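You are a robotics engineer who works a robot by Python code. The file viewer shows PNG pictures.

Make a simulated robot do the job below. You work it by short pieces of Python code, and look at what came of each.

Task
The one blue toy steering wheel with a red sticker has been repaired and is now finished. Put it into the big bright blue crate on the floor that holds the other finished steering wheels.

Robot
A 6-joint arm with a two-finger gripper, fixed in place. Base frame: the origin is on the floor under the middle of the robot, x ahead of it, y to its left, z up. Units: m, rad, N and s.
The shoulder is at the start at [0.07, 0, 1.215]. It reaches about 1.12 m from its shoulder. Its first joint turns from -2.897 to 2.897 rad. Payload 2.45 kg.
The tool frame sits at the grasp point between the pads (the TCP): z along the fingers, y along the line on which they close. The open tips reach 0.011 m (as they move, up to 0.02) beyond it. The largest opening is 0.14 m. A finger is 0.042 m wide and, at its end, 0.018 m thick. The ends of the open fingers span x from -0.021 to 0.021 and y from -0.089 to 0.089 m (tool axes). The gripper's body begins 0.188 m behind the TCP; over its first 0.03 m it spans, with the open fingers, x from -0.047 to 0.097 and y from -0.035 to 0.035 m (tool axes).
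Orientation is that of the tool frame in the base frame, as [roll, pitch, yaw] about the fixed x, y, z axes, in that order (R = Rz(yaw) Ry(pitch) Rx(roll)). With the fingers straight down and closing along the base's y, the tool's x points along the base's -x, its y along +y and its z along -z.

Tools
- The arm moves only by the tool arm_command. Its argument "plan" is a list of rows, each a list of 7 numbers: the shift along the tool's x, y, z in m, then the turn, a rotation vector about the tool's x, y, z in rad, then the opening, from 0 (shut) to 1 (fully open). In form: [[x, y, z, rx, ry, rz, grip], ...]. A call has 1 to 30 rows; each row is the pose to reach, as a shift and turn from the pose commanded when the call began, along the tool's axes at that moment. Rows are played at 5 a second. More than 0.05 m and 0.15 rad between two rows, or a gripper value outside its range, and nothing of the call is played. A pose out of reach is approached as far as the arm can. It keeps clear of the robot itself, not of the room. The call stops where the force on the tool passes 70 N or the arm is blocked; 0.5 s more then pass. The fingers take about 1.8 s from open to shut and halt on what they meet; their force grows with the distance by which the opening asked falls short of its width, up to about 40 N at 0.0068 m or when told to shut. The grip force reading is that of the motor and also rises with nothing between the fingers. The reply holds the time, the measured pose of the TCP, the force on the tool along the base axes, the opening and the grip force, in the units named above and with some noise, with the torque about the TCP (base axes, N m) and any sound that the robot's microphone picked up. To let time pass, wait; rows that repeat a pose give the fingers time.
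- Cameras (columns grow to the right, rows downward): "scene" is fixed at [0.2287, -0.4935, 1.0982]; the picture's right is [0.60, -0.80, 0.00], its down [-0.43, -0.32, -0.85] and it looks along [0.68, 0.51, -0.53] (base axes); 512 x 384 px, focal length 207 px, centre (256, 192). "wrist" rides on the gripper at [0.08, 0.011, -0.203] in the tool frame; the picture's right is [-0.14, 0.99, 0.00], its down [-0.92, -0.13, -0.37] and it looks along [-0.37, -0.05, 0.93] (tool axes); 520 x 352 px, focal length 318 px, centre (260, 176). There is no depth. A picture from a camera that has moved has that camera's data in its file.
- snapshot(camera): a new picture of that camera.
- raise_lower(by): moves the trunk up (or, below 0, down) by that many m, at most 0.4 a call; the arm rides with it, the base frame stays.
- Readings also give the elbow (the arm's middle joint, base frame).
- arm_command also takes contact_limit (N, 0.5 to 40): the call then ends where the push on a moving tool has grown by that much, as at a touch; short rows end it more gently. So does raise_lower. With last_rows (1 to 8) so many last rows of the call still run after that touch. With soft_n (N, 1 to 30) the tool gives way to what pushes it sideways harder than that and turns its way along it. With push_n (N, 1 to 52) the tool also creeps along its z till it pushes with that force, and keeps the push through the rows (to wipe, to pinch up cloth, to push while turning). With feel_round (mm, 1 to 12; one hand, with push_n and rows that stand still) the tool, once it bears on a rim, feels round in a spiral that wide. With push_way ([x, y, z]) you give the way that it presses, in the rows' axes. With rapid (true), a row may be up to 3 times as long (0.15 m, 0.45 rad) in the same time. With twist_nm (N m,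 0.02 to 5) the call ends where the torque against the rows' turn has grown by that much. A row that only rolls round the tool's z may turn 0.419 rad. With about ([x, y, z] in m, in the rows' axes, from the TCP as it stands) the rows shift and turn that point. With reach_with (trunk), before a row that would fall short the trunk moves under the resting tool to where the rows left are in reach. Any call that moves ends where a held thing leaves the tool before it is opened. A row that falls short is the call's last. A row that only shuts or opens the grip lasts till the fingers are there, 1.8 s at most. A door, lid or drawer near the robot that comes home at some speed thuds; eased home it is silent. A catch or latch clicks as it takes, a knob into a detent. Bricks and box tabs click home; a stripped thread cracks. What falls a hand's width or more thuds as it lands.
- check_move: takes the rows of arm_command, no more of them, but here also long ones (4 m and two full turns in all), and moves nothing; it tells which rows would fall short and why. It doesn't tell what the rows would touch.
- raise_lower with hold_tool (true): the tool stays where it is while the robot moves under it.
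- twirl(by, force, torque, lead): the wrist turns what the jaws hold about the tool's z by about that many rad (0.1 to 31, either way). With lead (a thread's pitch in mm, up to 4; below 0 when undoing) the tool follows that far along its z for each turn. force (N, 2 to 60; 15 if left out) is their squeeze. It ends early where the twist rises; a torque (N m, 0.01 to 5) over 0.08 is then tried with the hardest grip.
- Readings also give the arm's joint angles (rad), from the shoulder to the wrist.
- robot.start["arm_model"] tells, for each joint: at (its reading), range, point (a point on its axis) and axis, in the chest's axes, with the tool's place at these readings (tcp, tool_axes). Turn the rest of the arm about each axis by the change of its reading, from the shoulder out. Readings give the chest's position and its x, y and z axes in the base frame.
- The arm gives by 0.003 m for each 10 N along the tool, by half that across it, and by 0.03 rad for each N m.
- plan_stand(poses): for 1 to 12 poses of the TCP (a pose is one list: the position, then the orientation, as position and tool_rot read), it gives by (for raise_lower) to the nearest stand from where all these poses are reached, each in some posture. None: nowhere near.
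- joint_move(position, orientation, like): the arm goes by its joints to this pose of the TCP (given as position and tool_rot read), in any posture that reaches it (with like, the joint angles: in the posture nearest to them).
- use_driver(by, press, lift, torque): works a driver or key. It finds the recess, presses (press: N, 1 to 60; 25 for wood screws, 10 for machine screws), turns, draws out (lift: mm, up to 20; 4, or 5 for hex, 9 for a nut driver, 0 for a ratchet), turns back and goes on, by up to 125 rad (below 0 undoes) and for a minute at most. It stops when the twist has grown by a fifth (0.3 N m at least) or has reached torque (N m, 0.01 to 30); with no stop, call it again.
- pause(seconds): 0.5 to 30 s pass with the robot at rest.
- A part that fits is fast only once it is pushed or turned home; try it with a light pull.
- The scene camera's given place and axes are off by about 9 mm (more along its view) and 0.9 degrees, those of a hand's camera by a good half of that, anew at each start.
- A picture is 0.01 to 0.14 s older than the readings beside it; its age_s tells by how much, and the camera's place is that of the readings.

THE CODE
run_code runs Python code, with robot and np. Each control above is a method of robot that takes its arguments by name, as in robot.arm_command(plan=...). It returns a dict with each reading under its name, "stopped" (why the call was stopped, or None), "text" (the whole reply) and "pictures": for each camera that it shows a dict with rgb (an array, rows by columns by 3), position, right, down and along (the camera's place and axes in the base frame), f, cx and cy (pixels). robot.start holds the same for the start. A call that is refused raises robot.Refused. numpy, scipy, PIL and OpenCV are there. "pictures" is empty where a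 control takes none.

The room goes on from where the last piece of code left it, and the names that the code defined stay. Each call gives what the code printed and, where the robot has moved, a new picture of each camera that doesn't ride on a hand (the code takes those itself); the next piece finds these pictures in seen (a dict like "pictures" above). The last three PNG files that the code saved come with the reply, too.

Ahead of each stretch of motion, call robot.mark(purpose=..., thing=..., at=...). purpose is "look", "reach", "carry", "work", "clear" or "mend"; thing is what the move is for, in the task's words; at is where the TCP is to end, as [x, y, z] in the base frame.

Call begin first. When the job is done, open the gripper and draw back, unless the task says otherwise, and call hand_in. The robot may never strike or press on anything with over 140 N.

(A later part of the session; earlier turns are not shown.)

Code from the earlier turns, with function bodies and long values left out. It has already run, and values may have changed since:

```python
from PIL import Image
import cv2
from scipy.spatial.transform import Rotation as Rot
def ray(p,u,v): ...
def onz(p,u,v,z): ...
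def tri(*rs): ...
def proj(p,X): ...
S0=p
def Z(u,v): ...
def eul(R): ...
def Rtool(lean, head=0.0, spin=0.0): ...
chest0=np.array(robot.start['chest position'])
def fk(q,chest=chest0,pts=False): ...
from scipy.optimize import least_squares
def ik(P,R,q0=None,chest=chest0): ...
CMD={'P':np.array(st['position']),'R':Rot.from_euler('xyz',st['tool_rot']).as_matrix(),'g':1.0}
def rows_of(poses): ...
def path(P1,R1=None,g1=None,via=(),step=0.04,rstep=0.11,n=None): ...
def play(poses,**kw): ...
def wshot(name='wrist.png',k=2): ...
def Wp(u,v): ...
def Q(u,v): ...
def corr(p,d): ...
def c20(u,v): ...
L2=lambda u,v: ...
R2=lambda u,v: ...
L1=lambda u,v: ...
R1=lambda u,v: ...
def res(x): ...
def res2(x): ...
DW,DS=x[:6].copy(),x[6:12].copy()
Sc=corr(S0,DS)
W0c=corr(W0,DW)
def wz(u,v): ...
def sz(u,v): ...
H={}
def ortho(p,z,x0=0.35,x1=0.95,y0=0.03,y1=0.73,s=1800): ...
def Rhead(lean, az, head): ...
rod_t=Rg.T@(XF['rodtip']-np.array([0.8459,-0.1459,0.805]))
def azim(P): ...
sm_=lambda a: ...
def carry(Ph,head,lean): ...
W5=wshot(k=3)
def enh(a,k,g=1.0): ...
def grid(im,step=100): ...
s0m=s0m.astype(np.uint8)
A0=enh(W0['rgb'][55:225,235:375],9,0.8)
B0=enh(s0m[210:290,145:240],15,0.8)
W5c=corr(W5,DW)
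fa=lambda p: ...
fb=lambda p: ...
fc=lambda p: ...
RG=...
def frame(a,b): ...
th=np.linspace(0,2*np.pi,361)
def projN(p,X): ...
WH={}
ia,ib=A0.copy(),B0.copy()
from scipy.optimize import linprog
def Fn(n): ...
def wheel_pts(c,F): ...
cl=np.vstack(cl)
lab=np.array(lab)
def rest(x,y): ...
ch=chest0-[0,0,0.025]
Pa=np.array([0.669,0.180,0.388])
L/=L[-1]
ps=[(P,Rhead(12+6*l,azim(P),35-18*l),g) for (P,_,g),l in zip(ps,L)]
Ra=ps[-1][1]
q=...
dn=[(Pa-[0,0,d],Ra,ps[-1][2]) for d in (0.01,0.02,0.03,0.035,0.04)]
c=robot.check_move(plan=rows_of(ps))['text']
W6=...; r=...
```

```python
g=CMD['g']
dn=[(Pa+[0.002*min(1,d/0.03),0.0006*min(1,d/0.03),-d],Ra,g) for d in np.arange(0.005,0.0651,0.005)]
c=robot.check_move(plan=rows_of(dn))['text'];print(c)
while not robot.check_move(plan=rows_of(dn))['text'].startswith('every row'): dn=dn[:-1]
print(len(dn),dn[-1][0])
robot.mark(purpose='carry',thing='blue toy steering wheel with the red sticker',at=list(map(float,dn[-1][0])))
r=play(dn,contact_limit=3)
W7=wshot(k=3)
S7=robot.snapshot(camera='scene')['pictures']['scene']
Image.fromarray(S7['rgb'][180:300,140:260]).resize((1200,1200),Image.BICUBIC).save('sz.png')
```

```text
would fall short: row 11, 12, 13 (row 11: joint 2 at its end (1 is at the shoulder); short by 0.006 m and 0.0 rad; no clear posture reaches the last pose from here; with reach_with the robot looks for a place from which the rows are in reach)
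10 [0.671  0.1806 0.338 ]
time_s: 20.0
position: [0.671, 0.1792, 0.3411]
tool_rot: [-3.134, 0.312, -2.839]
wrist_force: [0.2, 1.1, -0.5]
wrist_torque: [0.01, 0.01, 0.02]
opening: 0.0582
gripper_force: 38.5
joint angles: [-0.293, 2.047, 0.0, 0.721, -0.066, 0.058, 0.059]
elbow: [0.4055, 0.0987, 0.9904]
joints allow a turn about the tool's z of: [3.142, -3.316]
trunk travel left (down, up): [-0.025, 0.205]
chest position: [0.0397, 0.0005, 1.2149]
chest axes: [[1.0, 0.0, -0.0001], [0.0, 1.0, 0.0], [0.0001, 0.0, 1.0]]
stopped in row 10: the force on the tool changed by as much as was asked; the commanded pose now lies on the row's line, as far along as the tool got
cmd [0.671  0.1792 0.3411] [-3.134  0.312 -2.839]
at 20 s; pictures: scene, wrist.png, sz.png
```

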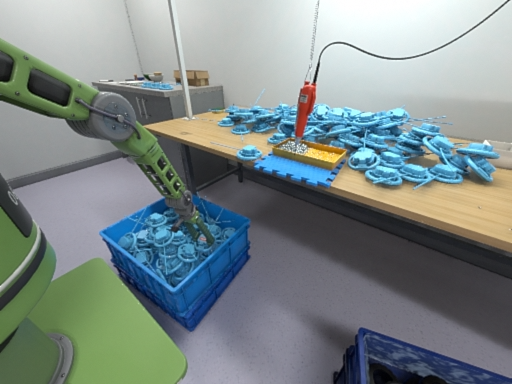

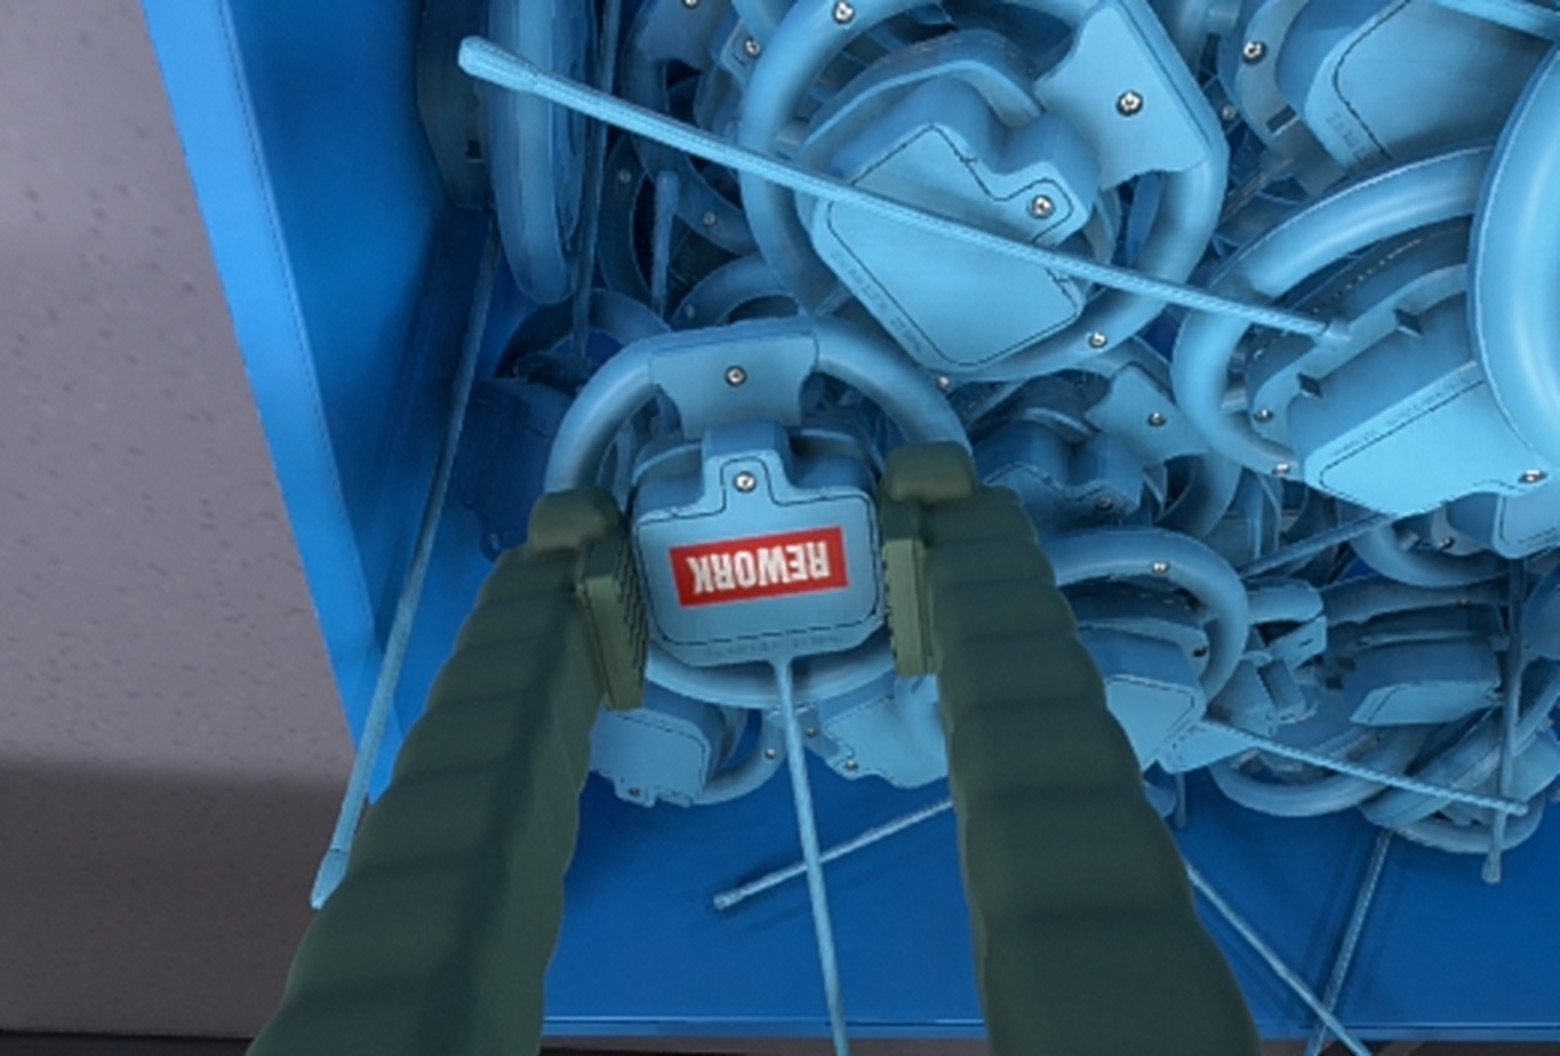

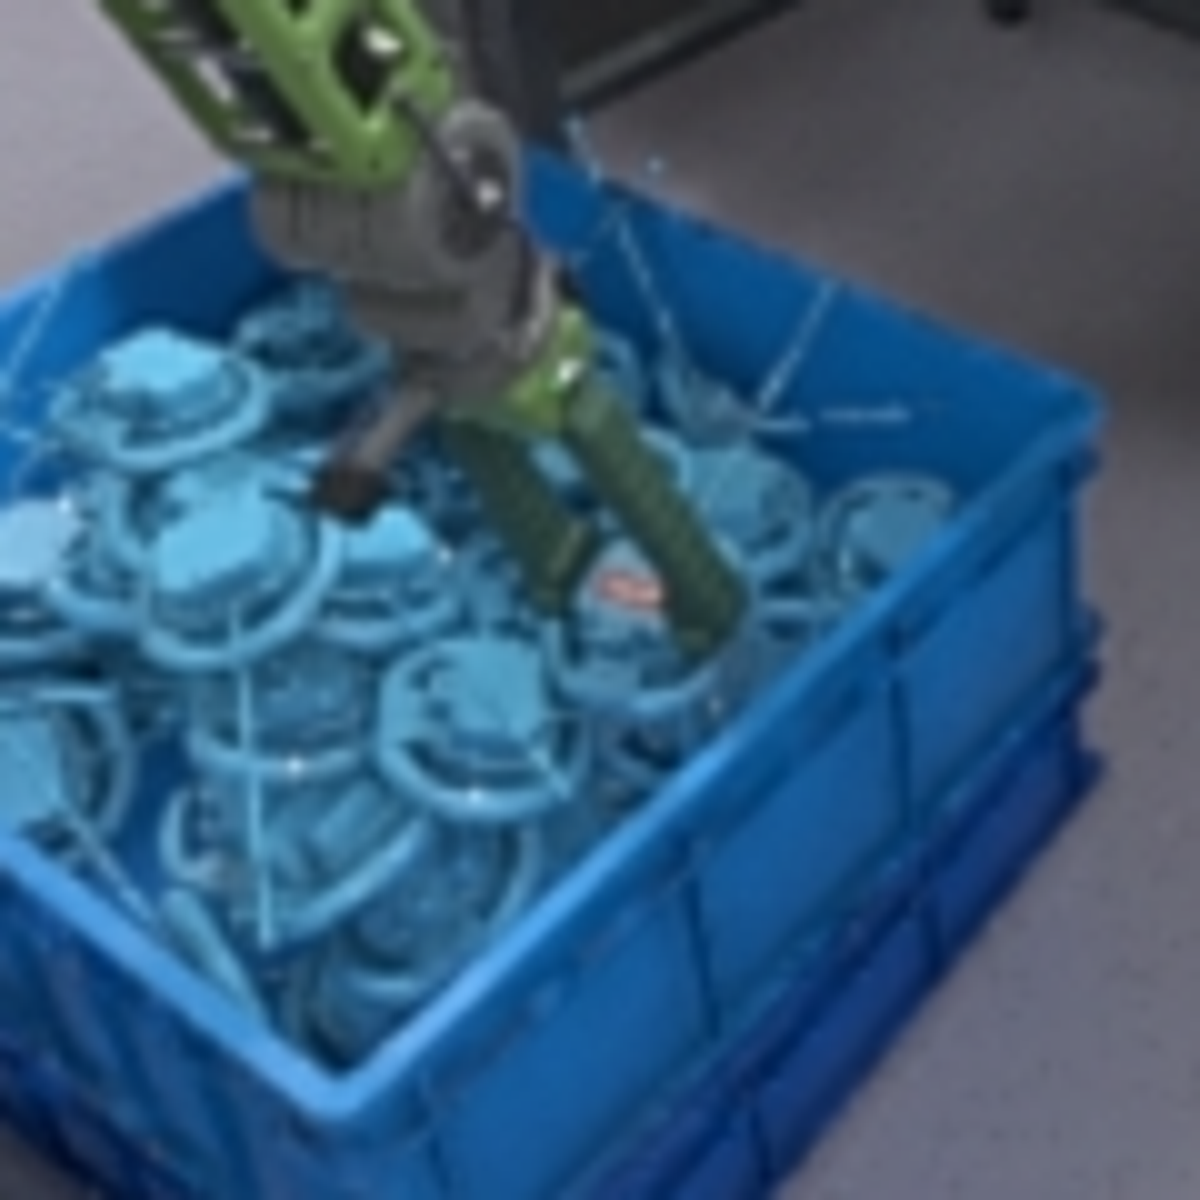

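```python
s7=np.mean([robot.snapshot(camera='scene')['pictures']['scene']['rgb'].astype(float) for _ in range(5)],0).astype(np.uint8)
Image.fromarray(np.vstack([enh(a[205:262,165:245],14,0.8) for a in (s0m,s7)])).save('a.png')
m7=np.mean([robot.snapshot(camera='wrist')['pictures']['wrist']['rgb'].astype(float) for _ in range(4)],0).astype(np.uint8)
W6c=corr(W6,DW);W7c=corr(W7,DW)
out=[]
for img,cam in ((W6['rgb'],W6c),(m7,W7c)):
    im=enh(img[60:320,120:460],3,0.8)
    for k in 'AHDLMQ':
        c,F=WH[k];C=c+0.05*np.c_[np.cos(th),np.sin(th),0*th]@F.T
        cv2.polylines(im,[((projN(cam,C)-(120,60))*3).astype(np.int32)],True,(255,60,60),1)
    out.append(im)
Image.fromarray(np.vstack(out)).save('b.png')
```

```text
at 20 s; pictures: a.png, b.png
```

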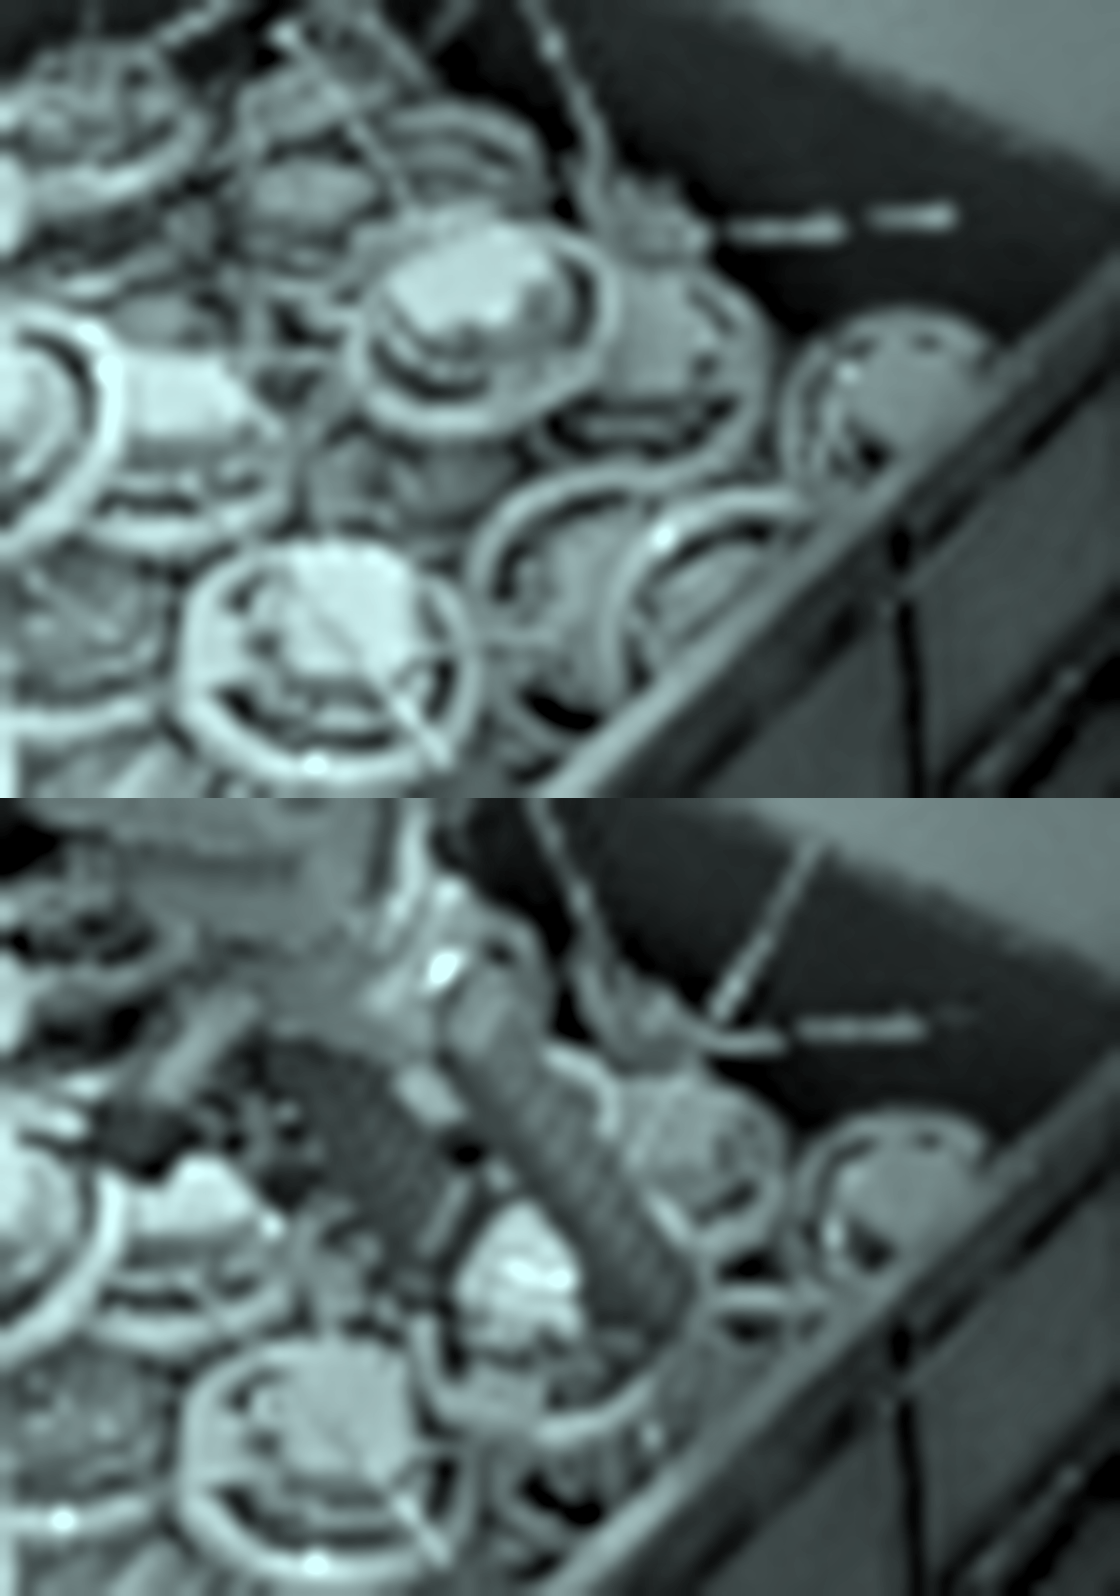

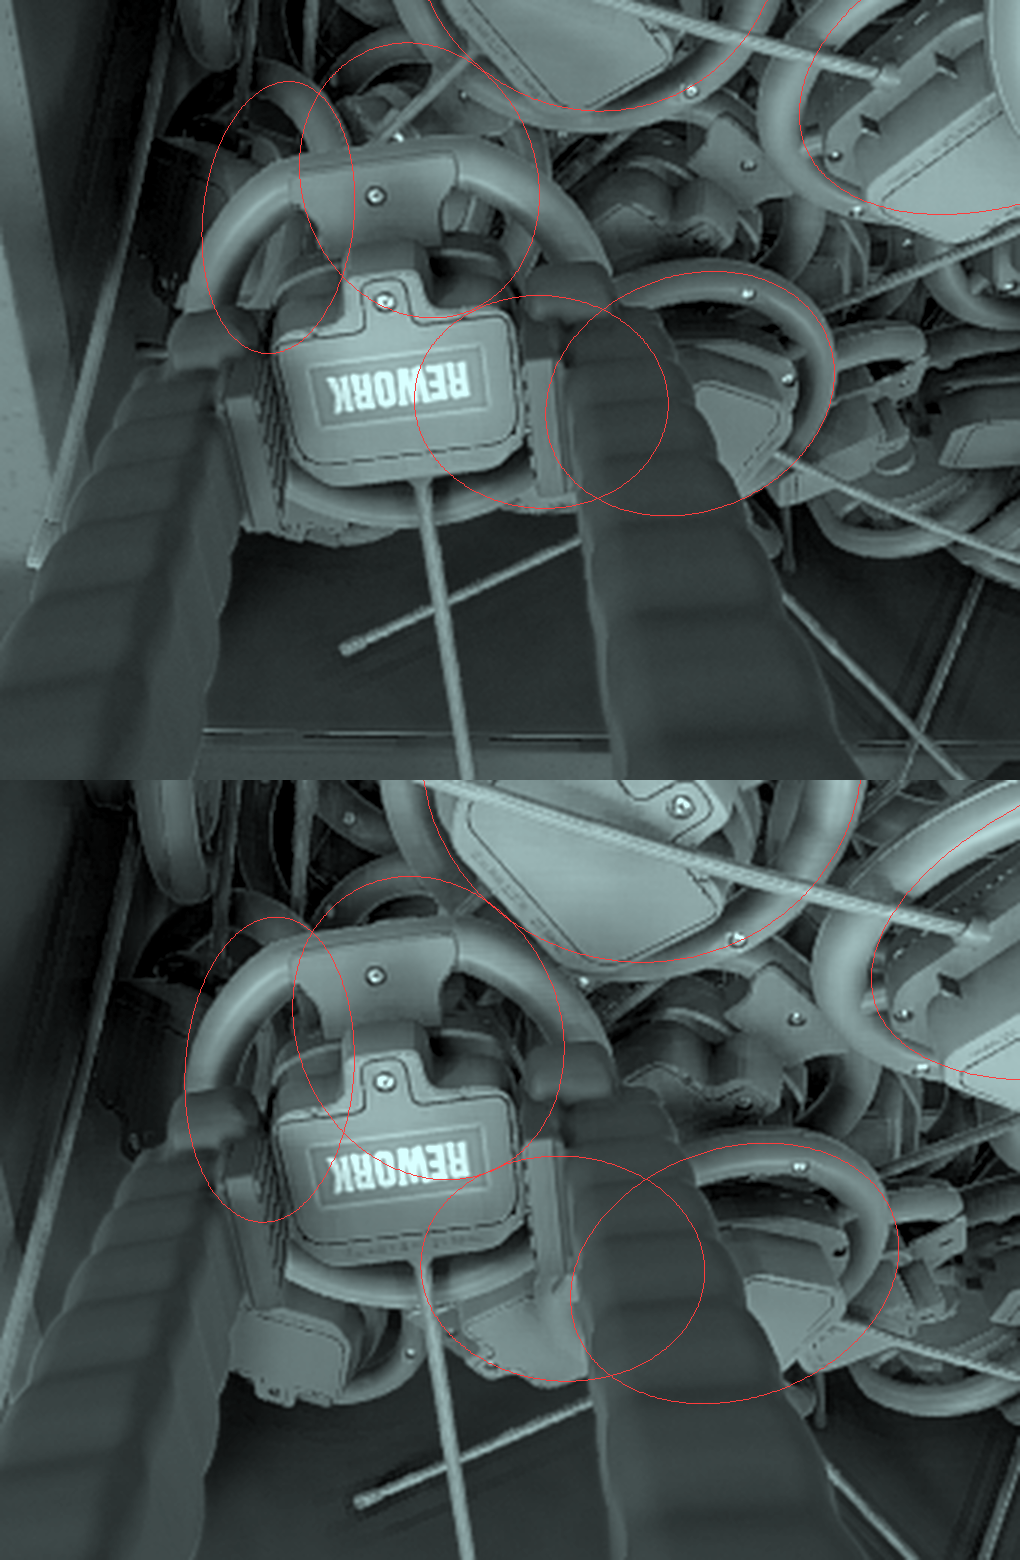

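```python
P0=CMD['P'].copy();R0=CMD['R'].copy()
Pe=P0-0.06*R0[:,2]+np.array([-0.028,-0.008,0.085])
robot.mark(purpose='clear',thing='blue toy steering wheel with the red sticker',at=list(map(float,Pe)))
r=play([(P0,R0,0.55)])
W8=wshot('w8.png',k=2)
ps=path(Pe,R0,via=[P0-0.05*R0[:,2]],n=7)
gs=[0.55,0.56,0.62,0.72,0.84,0.95,1.0]
ps=[(P,R,g_) for (P,R,_),g_ in zip(ps,gs)]
c=robot.check_move(plan=rows_of(ps))['text'];print(c)
if c.startswith('every row'):
    r=play(ps)
W9=wshot(k=3)
S9=robot.snapshot(camera='scene')['pictures']['scene']
Image.fromarray(S9['rgb'][180:300,140:260]).resize((1200,1200),Image.BICUBIC).save('sz.png')
```

```text
time_s: 20.9
position: [0.671, 0.1792, 0.3412]
tool_rot: [-3.134, 0.312, -2.839]
wrist_force: [-0.5, 0.0, -0.4]
mean force: [0.14, -0.11, -0.09]
wrist_torque: [-0.03, 0.02, -0.02]
opening: 0.0776
gripper_force: 0.1
joint angles: [-0.293, 2.047, 0.0, 0.721, -0.07, 0.059, 0.061]
elbow: [0.4055, 0.0987, 0.9904]
joints allow a turn about the tool's z of: [3.142, -3.316]
trunk travel left (down, up): [-0.025, 0.205]
chest position: [0.0396, 0.0005, 1.2149]
chest axes: [[1.0, 0.0, 0.0], [0.0, 1.0, 0.0], [0.0, 0.0, 1.0]]
cmd [0.671  0.1792 0.3411] [-3.134  0.312 -2.839]
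every row is in reach
time_s: 22.8
position: [0.6247, 0.166, 0.4823]
tool_rot: [-3.138, 0.316, -2.844]
wrist_force: [0.3, 0.2, -0.4]
wrist_torque: [0.01, 0.0, -0.01]
opening: 0.14
gripper_force: 0.0
joint angles: [-0.293, 1.587, 0.0, 1.491, 0.019, -0.253, -0.023]
elbow: [0.4671, 0.1199, 1.1694]
joints allow a turn about the tool's z of: [2.967, -2.967]
trunk travel left (down, up): [-0.025, 0.205]
chest position: [0.0396, 0.0005, 1.2149]
chest axes: [[1.0, 0.0, 0.0], [0.0, 1.0, 0.0], [0.0, 0.0, 1.0]]
cmd [0.6253 0.1661 0.4832] [-3.134  0.312 -2.839]
at 23 s; pictures: scene, w8.png, wrist.png, sz.png
```

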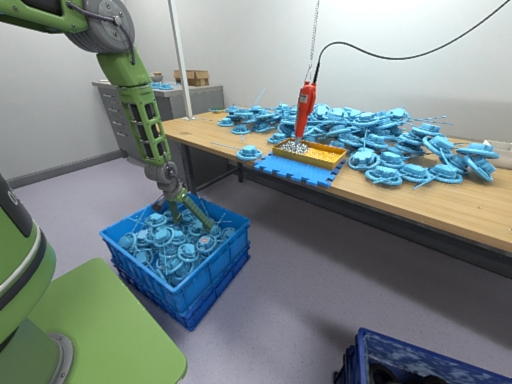

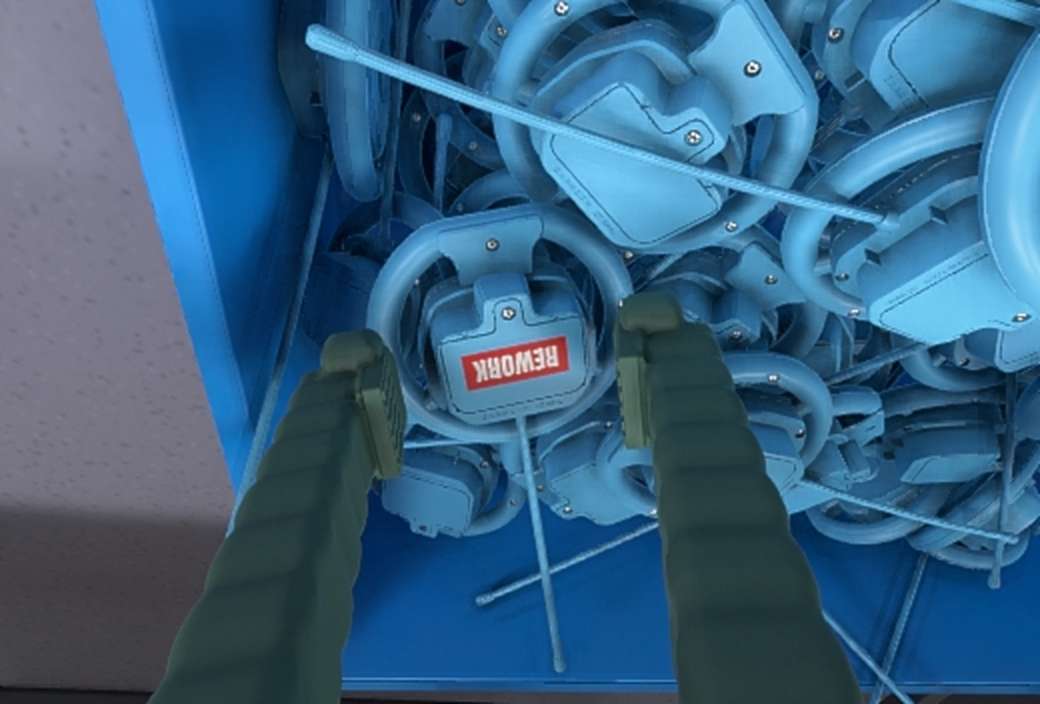

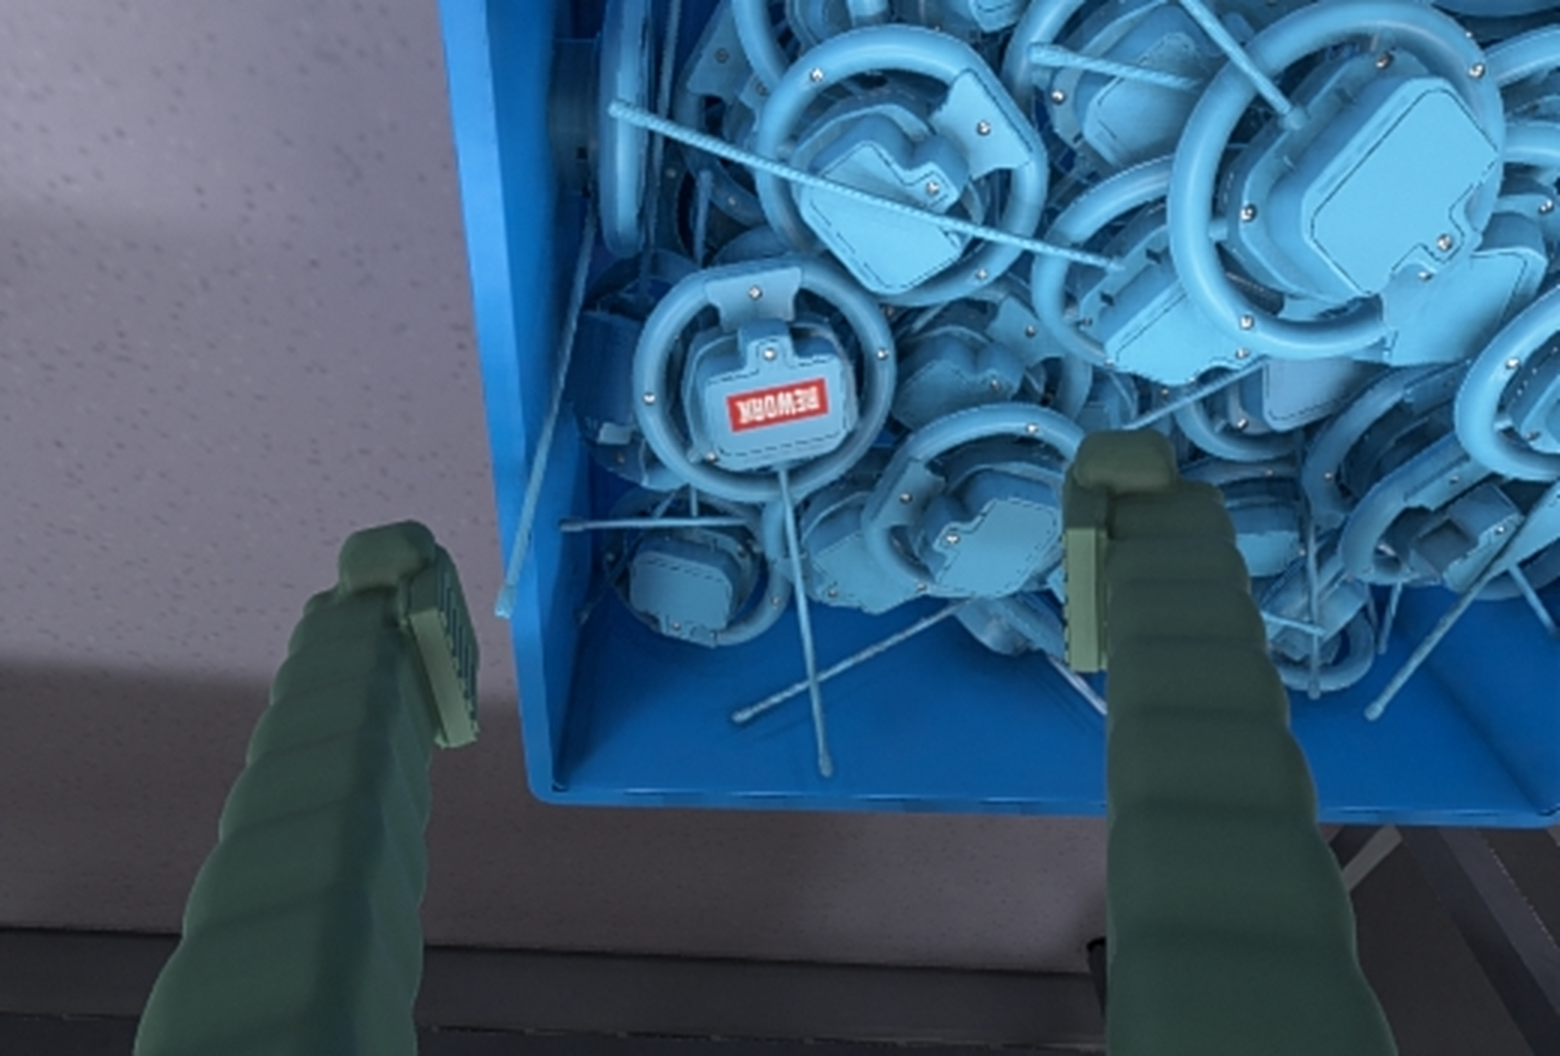

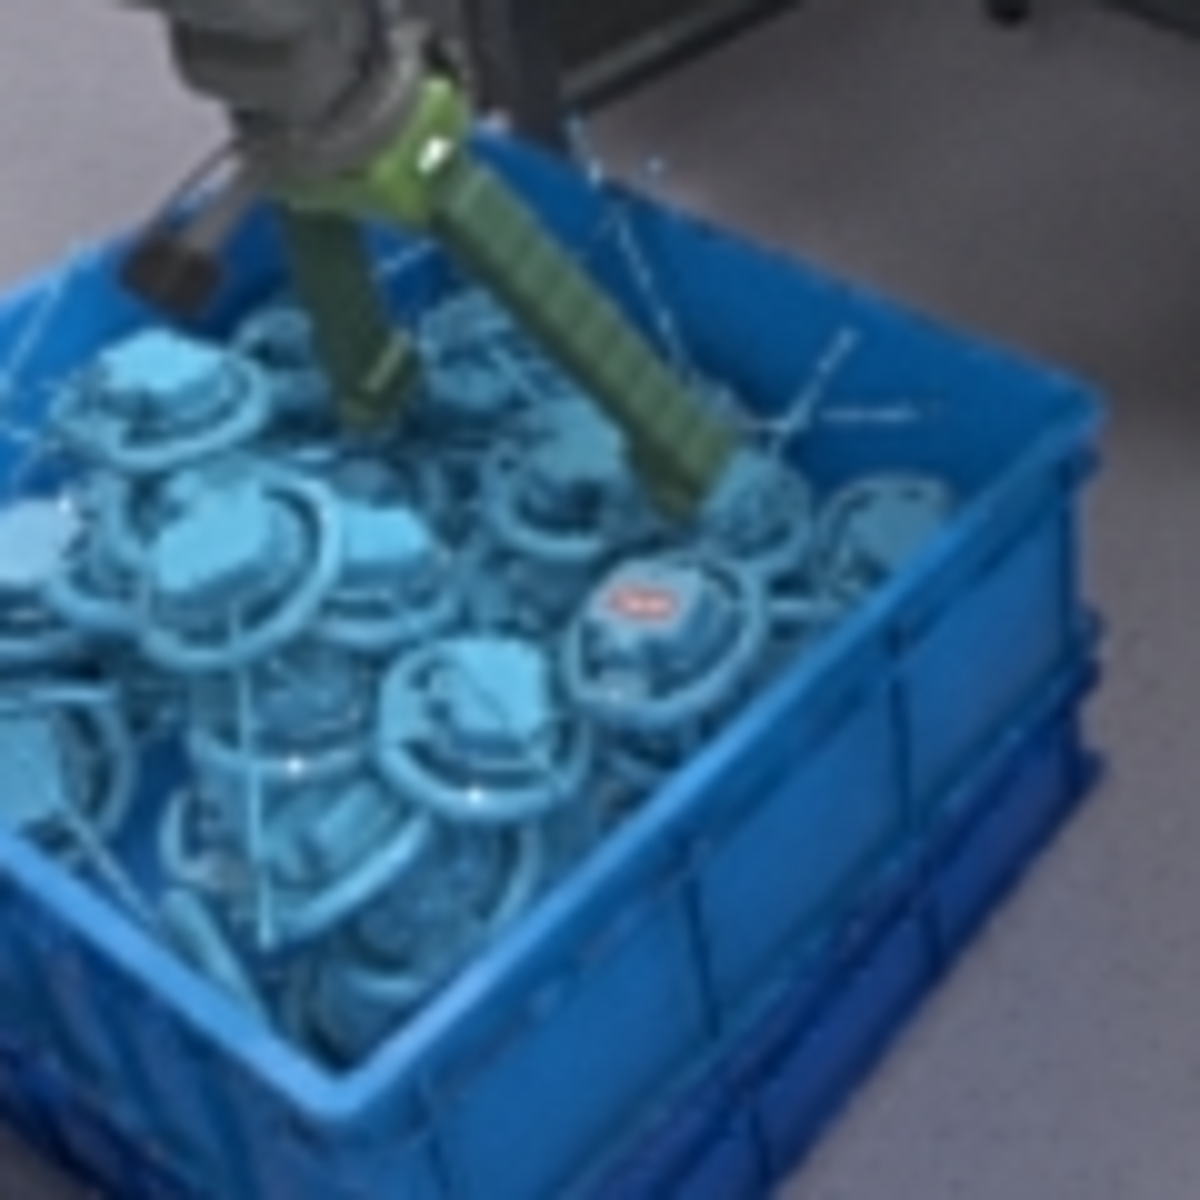

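```python
import time
time.sleep(2)
W10=robot.snapshot(camera='wrist')['pictures']['wrist'];S10=robot.snapshot(camera='scene')['pictures']['scene']
def red(p,box):
    a=p['rgb'].astype(float);x0,y0,x1,y1=box;a=a[y0:y1,x0:x1]
    mk=(a[...,0]>a[...,2]+15);v,u=np.nonzero(mk);return (x0+u.mean()+.5,y0+v.mean()+.5)
print(red(W9,(220,110,300,160)),red(W10,(220,110,300,160)))
print('sticker',tri(ray(corr(W10,DW),*red(W10,(220,110,300,160))),ray(Sc,204.3,240.2)))
d=np.abs(S10['rgb'].astype(float)-S0['rgb']).max(2)
Image.fromarray(np.vstack([S0['rgb'][60:210,180:512],S10['rgb'][60:210,180:512],np.dstack([np.clip(d[60:210,180:512]*3,0,255).astype(np.uint8)]*3)])).resize((996,1350),Image.LANCZOS).save('a.png')
```

```text
(np.float64(259.3346253229974), np.float64(134.98062015503876)) (np.float64(259.30256410256413), np.float64(134.97435897435898))
sticker (array([0.6747, 0.1838, 0.3237]), [np.float64(0.0008999229426085002), np.float64(0.0008999229426085811)])
at 23 s; pictures: a.png
```

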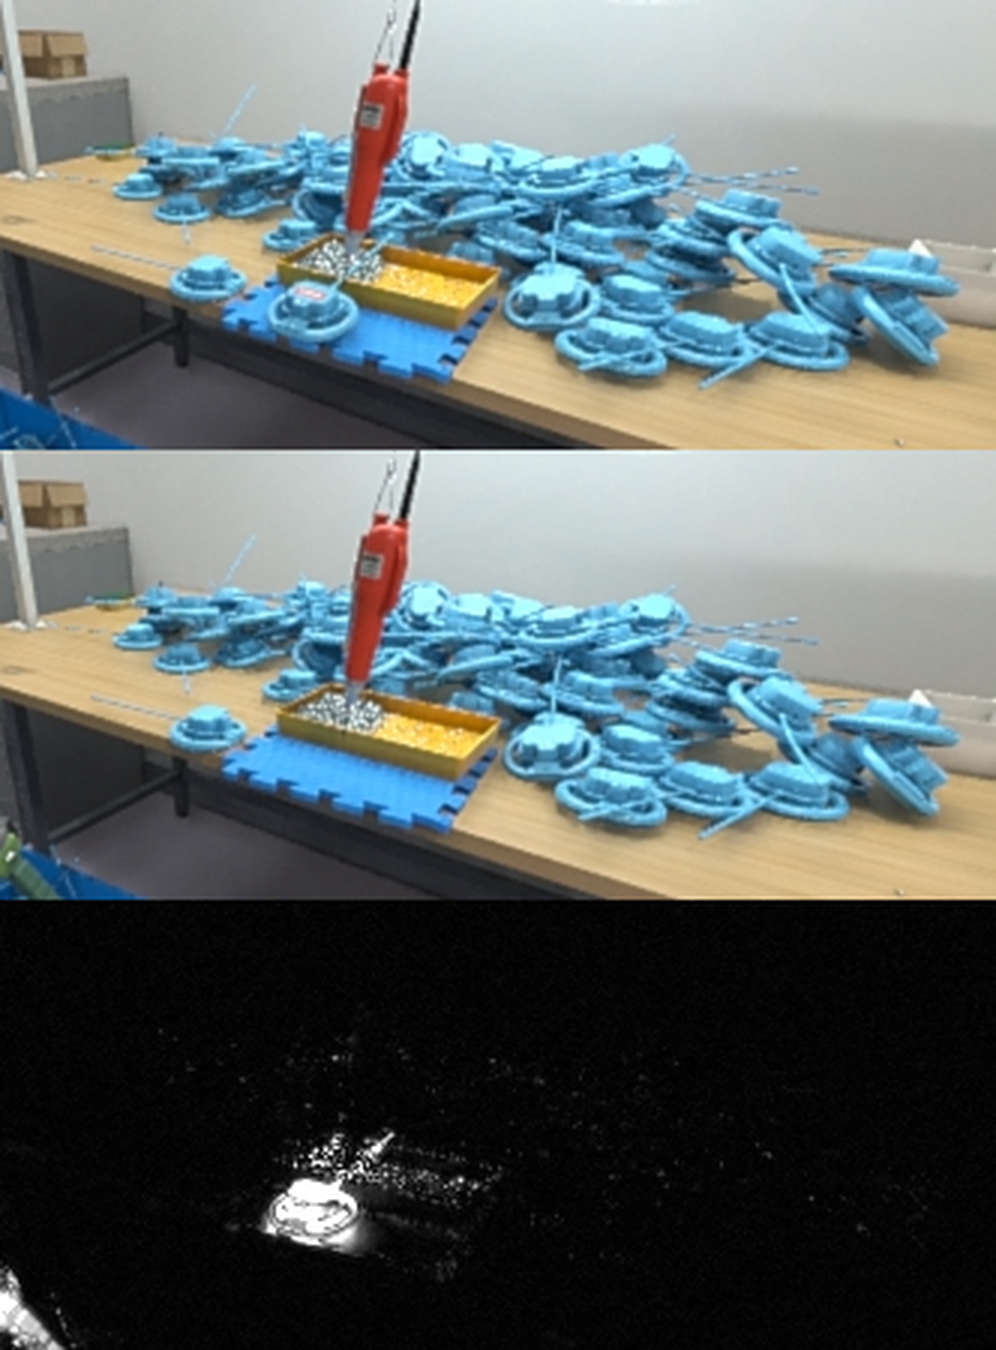

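Request:
hand_in()

```text
Handed in.
```

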